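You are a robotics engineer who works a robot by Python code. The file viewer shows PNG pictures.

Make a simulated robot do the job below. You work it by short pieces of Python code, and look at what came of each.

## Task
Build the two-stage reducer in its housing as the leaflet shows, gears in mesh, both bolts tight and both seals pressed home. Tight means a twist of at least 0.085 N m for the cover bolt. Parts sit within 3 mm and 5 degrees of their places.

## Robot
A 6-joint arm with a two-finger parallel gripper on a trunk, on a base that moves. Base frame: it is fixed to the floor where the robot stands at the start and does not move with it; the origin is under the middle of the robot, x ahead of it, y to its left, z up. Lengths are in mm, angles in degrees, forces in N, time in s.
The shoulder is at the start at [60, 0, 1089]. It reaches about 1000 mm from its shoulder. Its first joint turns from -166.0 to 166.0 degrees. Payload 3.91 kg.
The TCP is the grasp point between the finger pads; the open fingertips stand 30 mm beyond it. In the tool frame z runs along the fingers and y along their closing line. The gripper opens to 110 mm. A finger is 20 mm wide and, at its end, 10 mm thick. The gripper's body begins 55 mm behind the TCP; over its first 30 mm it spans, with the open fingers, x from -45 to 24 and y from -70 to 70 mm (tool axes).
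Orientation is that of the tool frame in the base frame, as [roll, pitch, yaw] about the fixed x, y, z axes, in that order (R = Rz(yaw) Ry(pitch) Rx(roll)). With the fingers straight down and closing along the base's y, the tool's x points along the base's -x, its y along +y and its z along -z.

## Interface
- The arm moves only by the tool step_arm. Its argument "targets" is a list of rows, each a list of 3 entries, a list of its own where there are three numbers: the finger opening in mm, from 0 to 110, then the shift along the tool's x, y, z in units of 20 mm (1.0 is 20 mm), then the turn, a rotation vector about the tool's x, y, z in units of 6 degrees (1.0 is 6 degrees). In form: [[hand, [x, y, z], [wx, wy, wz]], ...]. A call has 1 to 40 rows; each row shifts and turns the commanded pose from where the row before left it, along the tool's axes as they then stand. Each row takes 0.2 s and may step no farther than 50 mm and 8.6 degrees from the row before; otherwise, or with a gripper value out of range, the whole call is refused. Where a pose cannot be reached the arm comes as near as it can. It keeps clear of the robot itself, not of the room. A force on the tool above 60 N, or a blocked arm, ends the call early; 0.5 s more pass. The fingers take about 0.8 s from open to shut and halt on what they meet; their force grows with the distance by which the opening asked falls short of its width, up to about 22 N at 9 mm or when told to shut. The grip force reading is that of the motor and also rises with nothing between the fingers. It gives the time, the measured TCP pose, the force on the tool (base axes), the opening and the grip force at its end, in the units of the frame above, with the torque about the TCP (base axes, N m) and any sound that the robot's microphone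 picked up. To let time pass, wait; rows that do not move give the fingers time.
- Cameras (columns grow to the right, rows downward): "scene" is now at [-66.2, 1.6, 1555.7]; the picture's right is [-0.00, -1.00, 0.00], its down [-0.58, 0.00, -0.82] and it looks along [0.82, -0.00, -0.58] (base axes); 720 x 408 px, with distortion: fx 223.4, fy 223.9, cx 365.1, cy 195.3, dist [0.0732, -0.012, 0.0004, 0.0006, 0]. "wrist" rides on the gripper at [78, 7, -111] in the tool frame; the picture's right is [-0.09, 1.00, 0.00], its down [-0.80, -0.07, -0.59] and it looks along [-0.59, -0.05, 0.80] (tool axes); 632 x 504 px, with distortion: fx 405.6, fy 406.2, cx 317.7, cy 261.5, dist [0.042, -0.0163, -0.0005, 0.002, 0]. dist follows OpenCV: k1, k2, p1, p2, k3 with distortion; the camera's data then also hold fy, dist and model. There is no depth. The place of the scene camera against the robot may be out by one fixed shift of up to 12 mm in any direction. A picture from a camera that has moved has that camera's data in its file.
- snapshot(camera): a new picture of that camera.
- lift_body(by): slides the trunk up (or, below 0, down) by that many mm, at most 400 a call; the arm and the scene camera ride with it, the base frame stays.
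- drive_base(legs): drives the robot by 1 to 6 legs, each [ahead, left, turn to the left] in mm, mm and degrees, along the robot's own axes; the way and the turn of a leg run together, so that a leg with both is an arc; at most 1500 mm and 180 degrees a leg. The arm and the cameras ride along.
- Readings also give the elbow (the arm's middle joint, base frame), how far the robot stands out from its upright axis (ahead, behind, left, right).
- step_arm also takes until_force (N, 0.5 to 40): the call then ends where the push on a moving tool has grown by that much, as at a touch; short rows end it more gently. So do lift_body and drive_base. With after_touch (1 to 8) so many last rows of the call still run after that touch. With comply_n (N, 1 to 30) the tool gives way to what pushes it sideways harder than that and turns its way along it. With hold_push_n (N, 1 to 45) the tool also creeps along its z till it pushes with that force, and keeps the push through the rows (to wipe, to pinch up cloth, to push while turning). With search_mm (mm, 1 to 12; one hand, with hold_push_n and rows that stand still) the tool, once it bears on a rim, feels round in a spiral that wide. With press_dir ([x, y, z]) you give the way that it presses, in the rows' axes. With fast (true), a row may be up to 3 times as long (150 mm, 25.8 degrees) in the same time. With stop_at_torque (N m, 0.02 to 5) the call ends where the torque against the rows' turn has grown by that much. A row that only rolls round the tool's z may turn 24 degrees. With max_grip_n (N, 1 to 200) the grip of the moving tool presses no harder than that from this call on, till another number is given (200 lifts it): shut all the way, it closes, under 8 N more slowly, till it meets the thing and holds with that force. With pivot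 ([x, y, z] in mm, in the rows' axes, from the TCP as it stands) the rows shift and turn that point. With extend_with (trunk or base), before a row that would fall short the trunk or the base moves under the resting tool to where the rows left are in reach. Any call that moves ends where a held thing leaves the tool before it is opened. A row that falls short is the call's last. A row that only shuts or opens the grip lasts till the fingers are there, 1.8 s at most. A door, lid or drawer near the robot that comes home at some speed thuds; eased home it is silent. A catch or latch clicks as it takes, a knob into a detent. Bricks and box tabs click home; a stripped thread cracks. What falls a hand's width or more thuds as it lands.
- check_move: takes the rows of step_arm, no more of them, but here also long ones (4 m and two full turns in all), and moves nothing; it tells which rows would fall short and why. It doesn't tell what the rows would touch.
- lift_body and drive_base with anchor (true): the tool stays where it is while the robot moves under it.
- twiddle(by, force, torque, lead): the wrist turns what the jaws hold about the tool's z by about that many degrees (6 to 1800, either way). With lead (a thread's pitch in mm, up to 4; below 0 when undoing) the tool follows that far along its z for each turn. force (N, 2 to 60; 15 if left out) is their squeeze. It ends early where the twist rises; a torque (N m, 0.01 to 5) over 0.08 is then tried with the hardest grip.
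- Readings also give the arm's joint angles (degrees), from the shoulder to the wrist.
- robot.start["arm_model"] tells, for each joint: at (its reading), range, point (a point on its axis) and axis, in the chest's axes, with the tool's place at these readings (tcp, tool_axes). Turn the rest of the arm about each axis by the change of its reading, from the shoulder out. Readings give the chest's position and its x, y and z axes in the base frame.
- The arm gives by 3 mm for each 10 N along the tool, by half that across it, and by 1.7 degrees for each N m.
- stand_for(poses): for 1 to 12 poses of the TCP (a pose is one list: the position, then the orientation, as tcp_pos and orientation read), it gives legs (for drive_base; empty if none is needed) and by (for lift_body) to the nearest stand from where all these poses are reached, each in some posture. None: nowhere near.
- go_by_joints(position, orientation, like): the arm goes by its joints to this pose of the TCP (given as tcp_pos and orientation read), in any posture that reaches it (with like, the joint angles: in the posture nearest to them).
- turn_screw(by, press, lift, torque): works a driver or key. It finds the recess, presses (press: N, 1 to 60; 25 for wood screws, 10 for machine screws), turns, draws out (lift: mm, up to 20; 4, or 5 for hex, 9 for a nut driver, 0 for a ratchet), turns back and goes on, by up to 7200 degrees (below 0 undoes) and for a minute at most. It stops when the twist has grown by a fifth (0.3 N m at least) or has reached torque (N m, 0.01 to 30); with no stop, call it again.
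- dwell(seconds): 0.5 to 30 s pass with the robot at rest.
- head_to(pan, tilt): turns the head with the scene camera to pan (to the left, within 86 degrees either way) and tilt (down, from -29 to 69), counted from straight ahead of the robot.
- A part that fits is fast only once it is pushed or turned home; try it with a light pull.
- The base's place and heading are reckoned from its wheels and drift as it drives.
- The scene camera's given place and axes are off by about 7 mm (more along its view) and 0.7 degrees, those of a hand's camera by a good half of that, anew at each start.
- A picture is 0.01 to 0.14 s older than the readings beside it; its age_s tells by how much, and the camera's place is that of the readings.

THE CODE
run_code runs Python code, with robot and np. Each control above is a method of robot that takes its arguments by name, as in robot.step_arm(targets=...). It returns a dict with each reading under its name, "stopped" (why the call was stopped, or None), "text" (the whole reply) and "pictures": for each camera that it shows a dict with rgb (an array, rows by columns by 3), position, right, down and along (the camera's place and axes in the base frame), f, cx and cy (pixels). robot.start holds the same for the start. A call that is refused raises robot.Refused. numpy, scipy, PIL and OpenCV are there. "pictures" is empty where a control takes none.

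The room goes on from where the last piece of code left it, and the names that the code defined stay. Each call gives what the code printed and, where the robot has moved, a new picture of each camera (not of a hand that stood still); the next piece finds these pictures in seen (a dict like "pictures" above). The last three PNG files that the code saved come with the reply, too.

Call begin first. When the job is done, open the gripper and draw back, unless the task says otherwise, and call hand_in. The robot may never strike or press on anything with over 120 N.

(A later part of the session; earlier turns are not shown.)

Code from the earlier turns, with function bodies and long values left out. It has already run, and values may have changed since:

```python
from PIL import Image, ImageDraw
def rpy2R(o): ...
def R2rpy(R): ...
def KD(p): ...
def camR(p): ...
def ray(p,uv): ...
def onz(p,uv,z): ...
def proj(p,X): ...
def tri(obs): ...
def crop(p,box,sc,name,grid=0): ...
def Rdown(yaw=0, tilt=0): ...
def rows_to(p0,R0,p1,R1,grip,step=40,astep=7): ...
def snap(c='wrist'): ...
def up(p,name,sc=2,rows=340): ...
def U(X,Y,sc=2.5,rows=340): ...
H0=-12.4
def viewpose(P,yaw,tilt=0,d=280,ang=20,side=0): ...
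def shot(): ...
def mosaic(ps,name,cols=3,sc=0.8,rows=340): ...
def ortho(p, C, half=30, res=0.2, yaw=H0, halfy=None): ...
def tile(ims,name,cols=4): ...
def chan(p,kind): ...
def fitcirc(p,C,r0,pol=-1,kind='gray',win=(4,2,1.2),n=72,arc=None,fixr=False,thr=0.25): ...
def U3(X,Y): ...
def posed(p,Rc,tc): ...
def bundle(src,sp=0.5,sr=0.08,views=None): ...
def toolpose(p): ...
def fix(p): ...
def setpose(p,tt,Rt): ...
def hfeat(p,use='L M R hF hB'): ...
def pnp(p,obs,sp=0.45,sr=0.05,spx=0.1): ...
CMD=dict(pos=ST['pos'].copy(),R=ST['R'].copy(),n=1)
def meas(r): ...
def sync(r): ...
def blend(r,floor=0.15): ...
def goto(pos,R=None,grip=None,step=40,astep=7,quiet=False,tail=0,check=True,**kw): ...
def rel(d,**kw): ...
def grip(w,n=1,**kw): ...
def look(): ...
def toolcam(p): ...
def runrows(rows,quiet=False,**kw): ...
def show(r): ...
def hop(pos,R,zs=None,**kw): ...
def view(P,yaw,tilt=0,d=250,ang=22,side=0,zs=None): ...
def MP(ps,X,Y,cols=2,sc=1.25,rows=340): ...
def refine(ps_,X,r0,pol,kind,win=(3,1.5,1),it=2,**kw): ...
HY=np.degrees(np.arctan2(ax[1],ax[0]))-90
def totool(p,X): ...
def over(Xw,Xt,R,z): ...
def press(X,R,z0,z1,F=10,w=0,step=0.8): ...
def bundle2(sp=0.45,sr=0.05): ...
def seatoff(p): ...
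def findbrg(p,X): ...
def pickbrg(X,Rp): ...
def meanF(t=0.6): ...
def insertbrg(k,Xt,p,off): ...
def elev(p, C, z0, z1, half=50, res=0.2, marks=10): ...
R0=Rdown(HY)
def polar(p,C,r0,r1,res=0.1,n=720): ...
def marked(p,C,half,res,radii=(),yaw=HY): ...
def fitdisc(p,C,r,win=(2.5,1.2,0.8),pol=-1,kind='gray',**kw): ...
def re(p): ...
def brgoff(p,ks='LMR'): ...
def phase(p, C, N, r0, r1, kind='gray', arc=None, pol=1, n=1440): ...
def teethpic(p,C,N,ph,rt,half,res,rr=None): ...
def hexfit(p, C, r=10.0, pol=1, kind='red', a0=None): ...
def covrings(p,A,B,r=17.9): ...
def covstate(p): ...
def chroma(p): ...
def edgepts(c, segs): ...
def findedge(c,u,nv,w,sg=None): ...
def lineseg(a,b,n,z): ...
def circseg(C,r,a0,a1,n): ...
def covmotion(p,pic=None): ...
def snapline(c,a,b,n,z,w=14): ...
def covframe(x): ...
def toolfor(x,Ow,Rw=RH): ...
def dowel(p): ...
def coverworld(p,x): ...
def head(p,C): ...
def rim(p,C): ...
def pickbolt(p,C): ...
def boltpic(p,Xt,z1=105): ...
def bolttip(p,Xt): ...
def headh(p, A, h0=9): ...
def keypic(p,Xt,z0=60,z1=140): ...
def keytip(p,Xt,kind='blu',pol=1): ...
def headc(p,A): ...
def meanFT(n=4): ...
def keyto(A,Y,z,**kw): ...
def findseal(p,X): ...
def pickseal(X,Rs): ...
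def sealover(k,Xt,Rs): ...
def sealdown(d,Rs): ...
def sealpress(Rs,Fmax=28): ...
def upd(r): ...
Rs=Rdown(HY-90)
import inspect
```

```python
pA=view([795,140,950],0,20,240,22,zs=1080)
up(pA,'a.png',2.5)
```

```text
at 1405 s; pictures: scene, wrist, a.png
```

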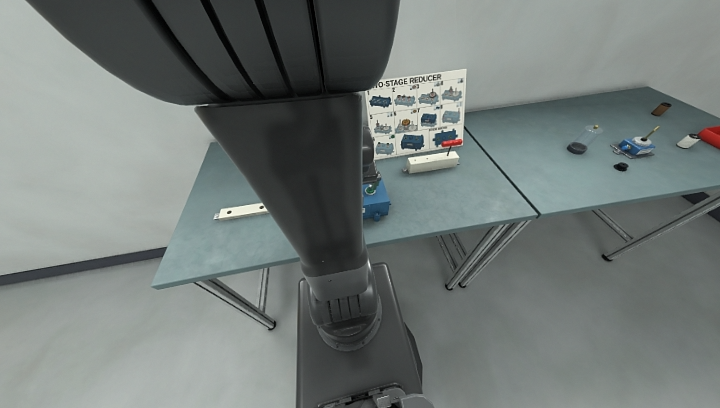

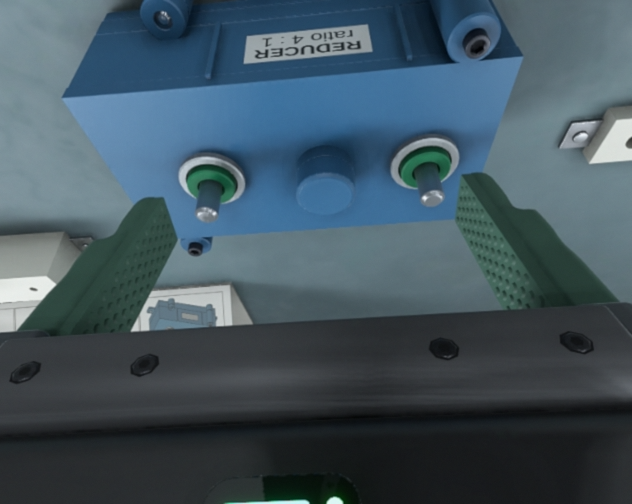

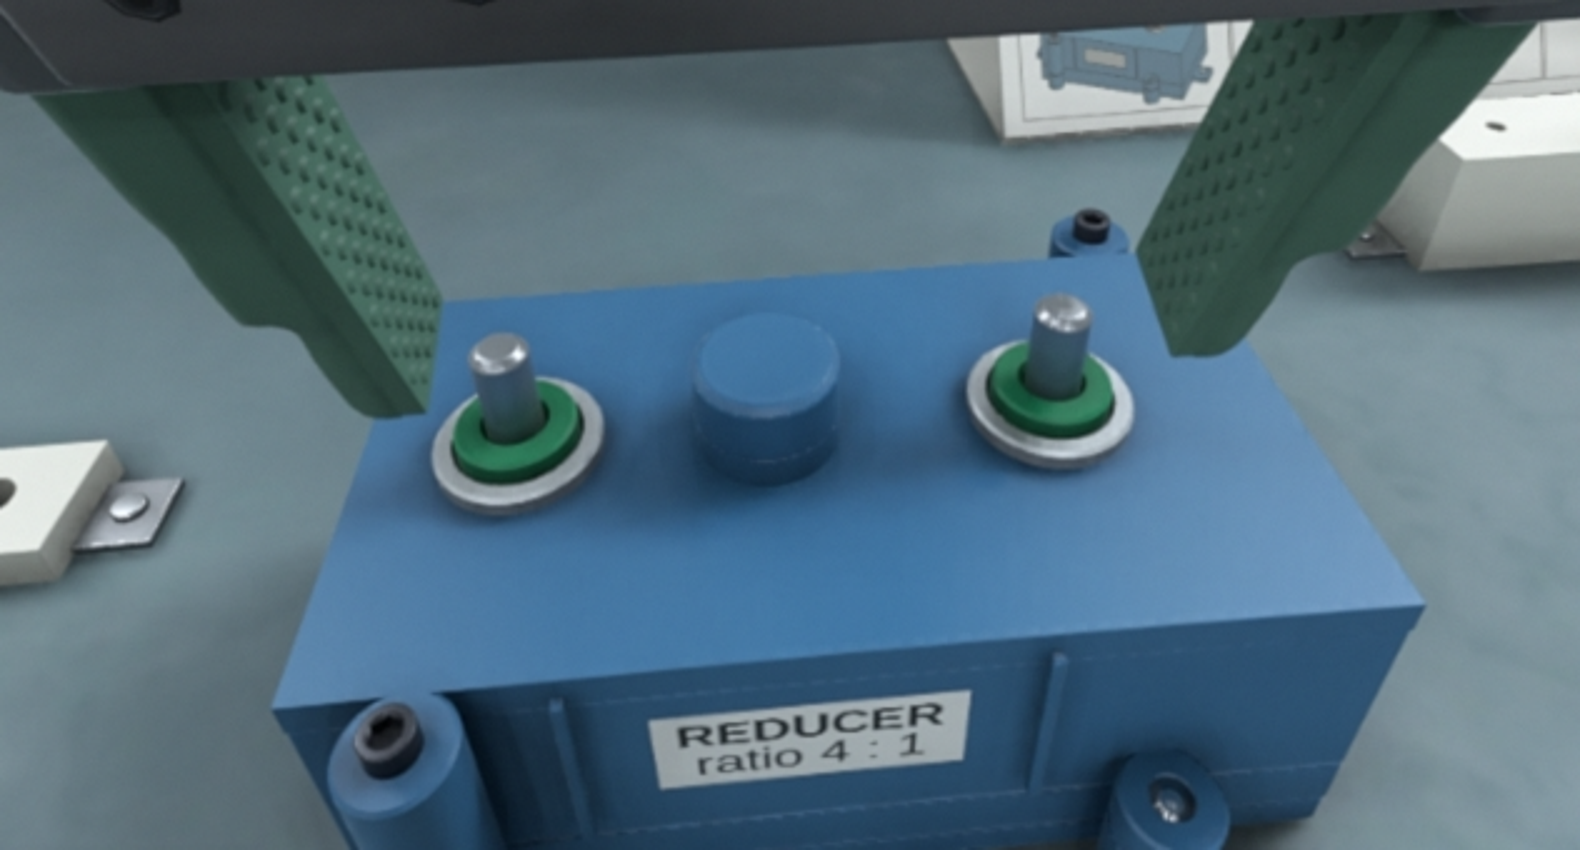

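```python
for k in ['p2','p3','p6','pB','pG','pC','pD','q','q0']:
    p=globals()[k]; print(k,np.round(p['position']),np.round(p['along'],2))
s=seen['scene']
def ray(p,u,v):
    import cv2
    K=np.array([[p['f'],0,p['cx']],[0,p.get('fy',p['f']),p['cy']],[0,0,1.]])
    x=cv2.undistortPoints(np.array([[[u,v]]],float),K,np.array(p.get('dist',[0]*5),float))[0,0]
    dd=x[0]*np.array(p['right'])+x[1]*np.array(p['down'])+np.array(p['along']);return dd/np.linalg.norm(dd)
for uv in [(372,159),(463,143)]:
    dd=ray(s,*uv);C=np.array(s['position']);print(C+dd*(880-C[2])/dd[2])
```

```text
p2 [ 672.  221. 1201.] [ 0.58  0.02 -0.81]
p3 [-123.  -81. 1538.] [ 0.35 -0.61 -0.71]
p6 [ 878.  582. 1161.] [ 0.56 -0.18 -0.81]
pB [ 801.  -29. 1128.] [ 0.27  0.52 -0.81]
pG [1186.  391. 1078.] [ 0.49 -0.32 -0.81]
pC [ 799.  -29. 1128.] [ 0.27  0.52 -0.81]
pD [ 799.  -28. 1128.] [ 0.27  0.52 -0.81]
q [  75.    9. -110.] [-0.58 -0.05  0.81]
q0 [  75.    9. -110.] [-0.58 -0.05  0.81]
[1030.88  -27.17  880.  ]
[ 969.75 -459.89  880.  ]
at 1405 s; pictures: none, as the robot has not moved
```

```python
pos,R=viewpose(np.array([1010,-280,935.]),H0+4,22,300,22,0);print(pos,pos+R@np.array([0,0,30]))
pL=view([1010,-280,935],4,22,300,22,zs=1110)
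up(pL,'a.png',2.5)
```

```text
[ 916.41 -267.19 1077.06] [ 927.53 -268.83 1049.25]
at 1410 s; pictures: scene, wrist, a.png
```

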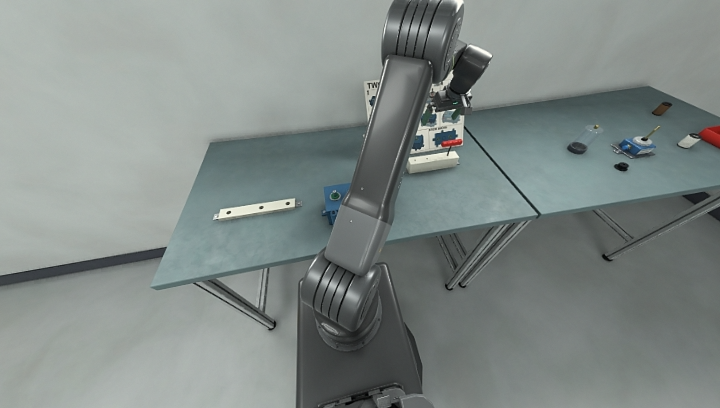

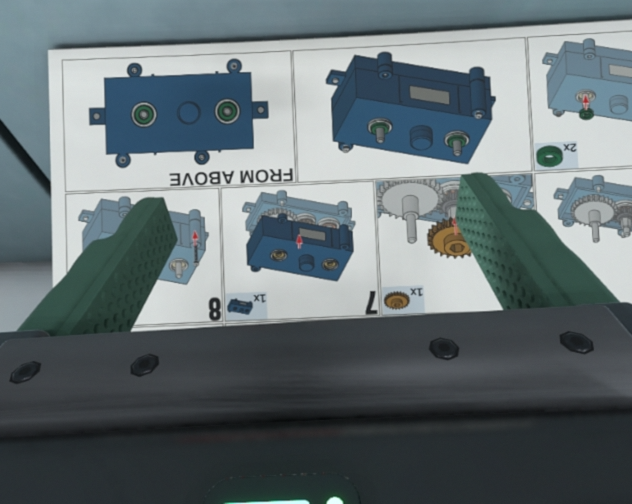

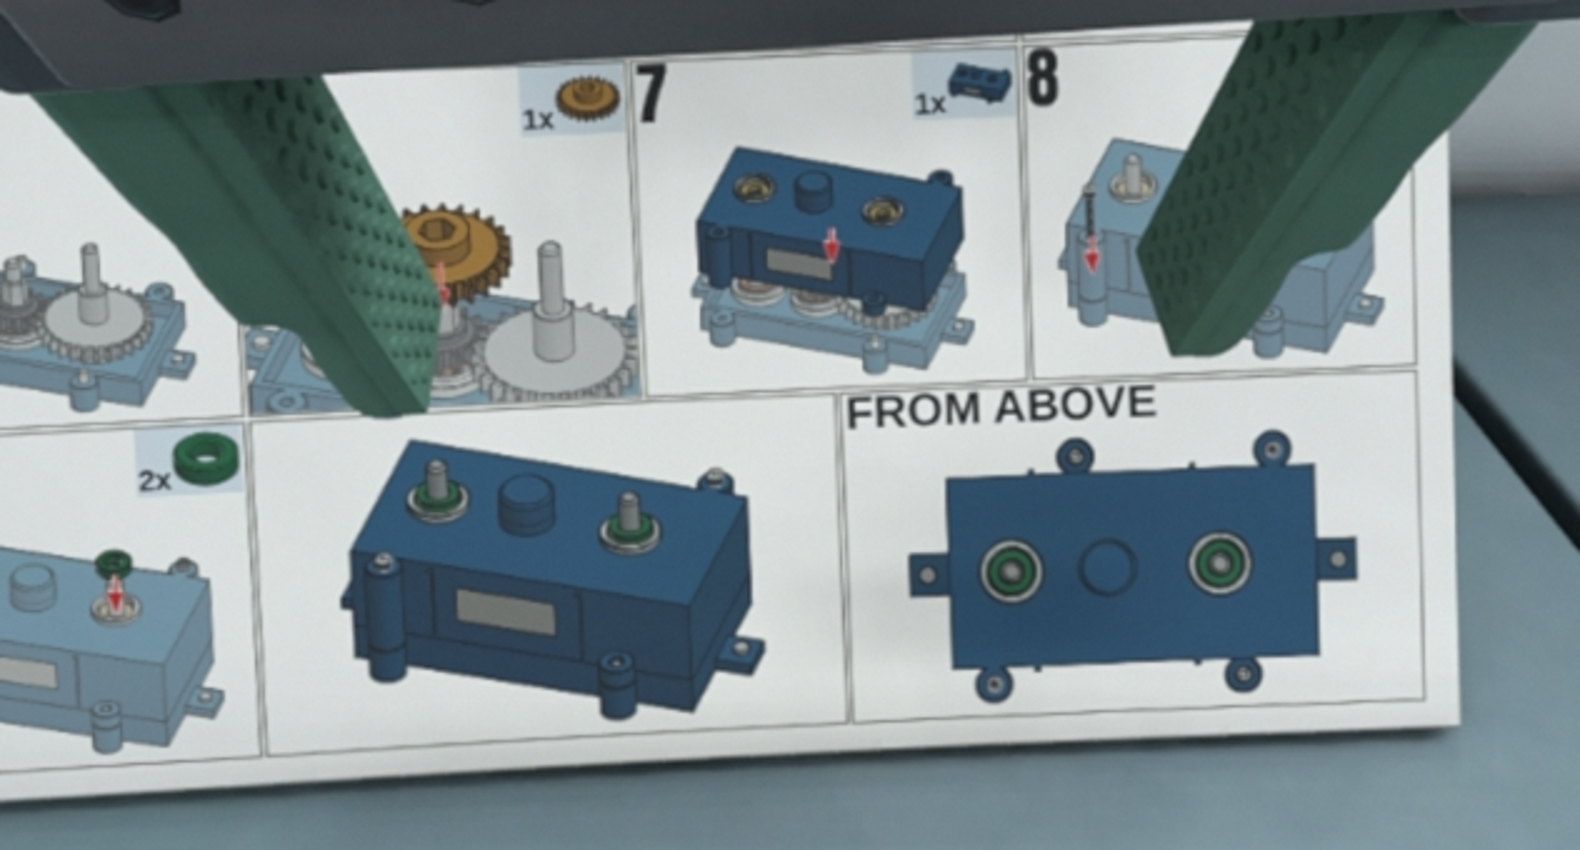

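```python
a=crop(pL,(355,100,485,170),10,None).rotate(180)
b=crop(pA,(170,120,475,235),1300/305,None).rotate(180)
im=Image.new('RGB',(1300,a.height+b.height));im.paste(a,(0,0));im.paste(b,(0,a.height));im.save('a.png')
```

```text
at 1410 s; pictures: a.png
```

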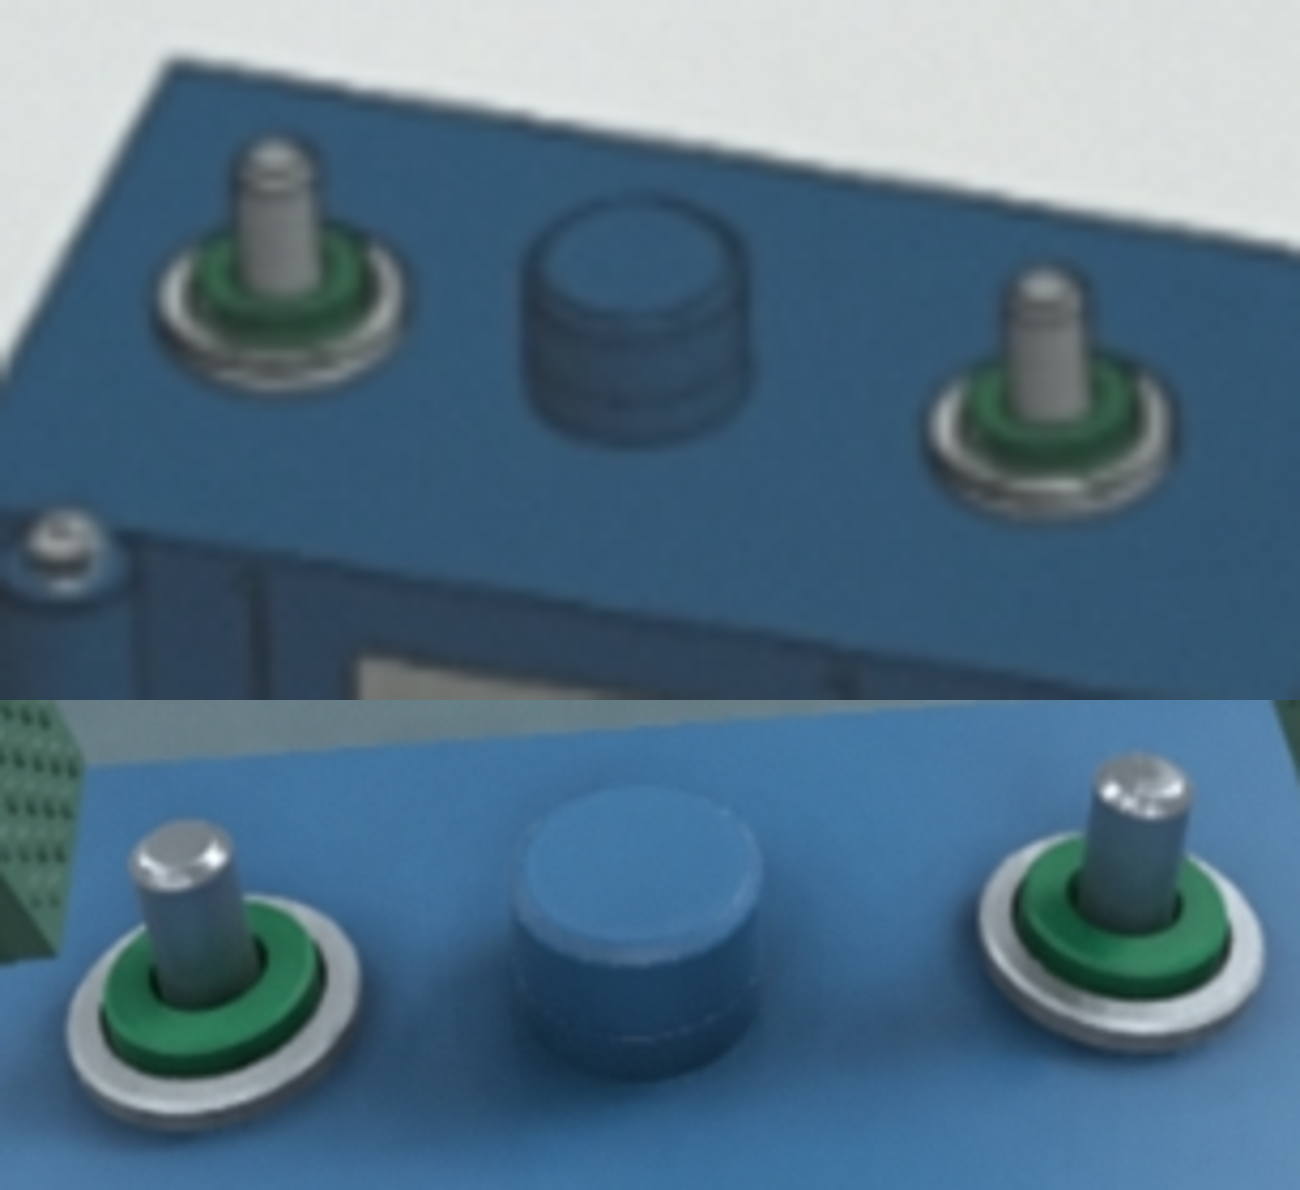

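```python
goto([860,-240,1140],R0,quiet=True)
pT=view([795,140,950],0,0,300,22,zs=1140)
up(pT,'a.png',2.5)
goto([780,400,1170],R0)
```

```text
t 1417.6 pos [777.3, 398.2, 1169.2] ori [-179.6, -0.1, 167.5] F [0.1, 0.1, -0.5] T [-0.02, -0.02, 0.01] w 110.0 gf 0.2 stop None
at 1418 s; pictures: scene, wrist, a.png
```

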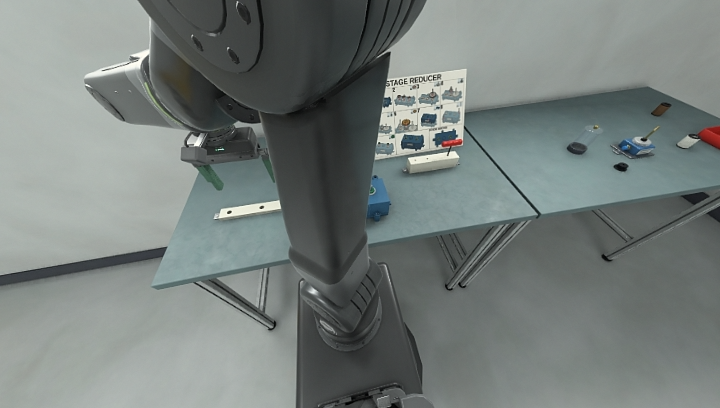

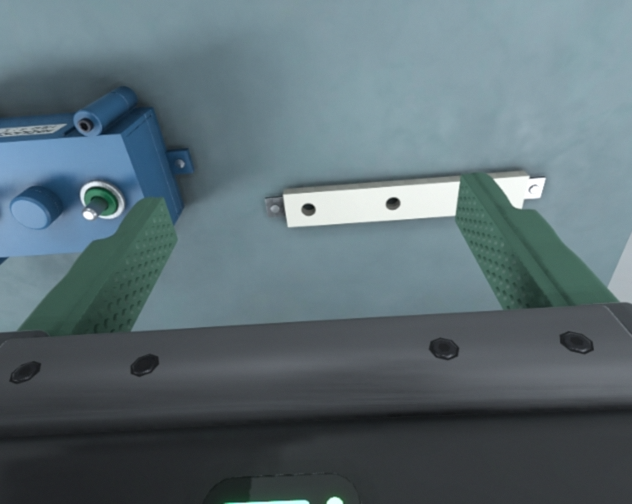

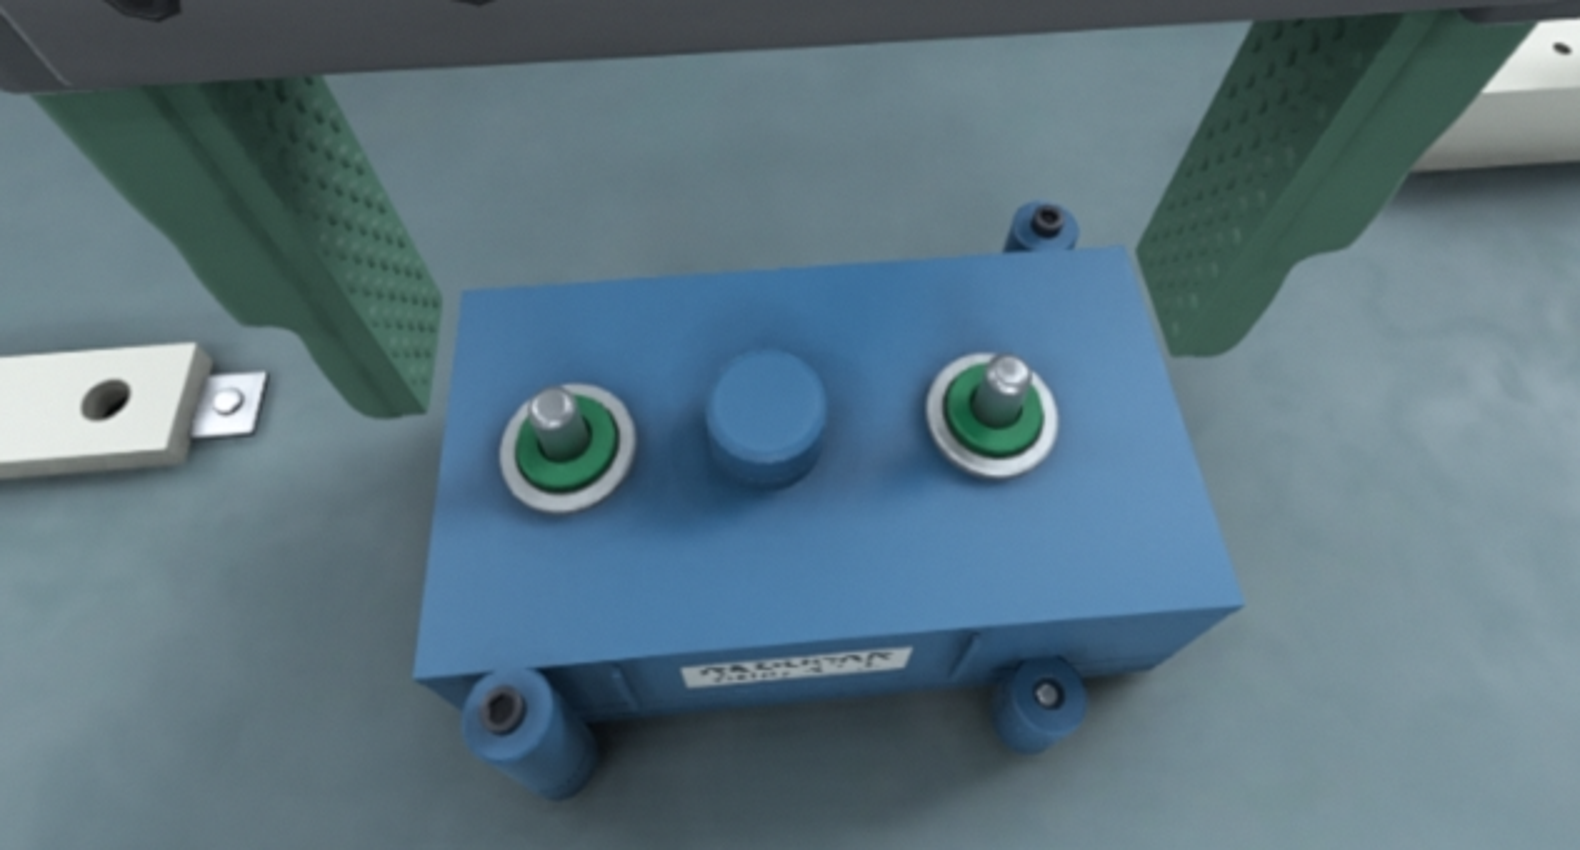

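Request:
hand_in()

```text
Handed in.
```

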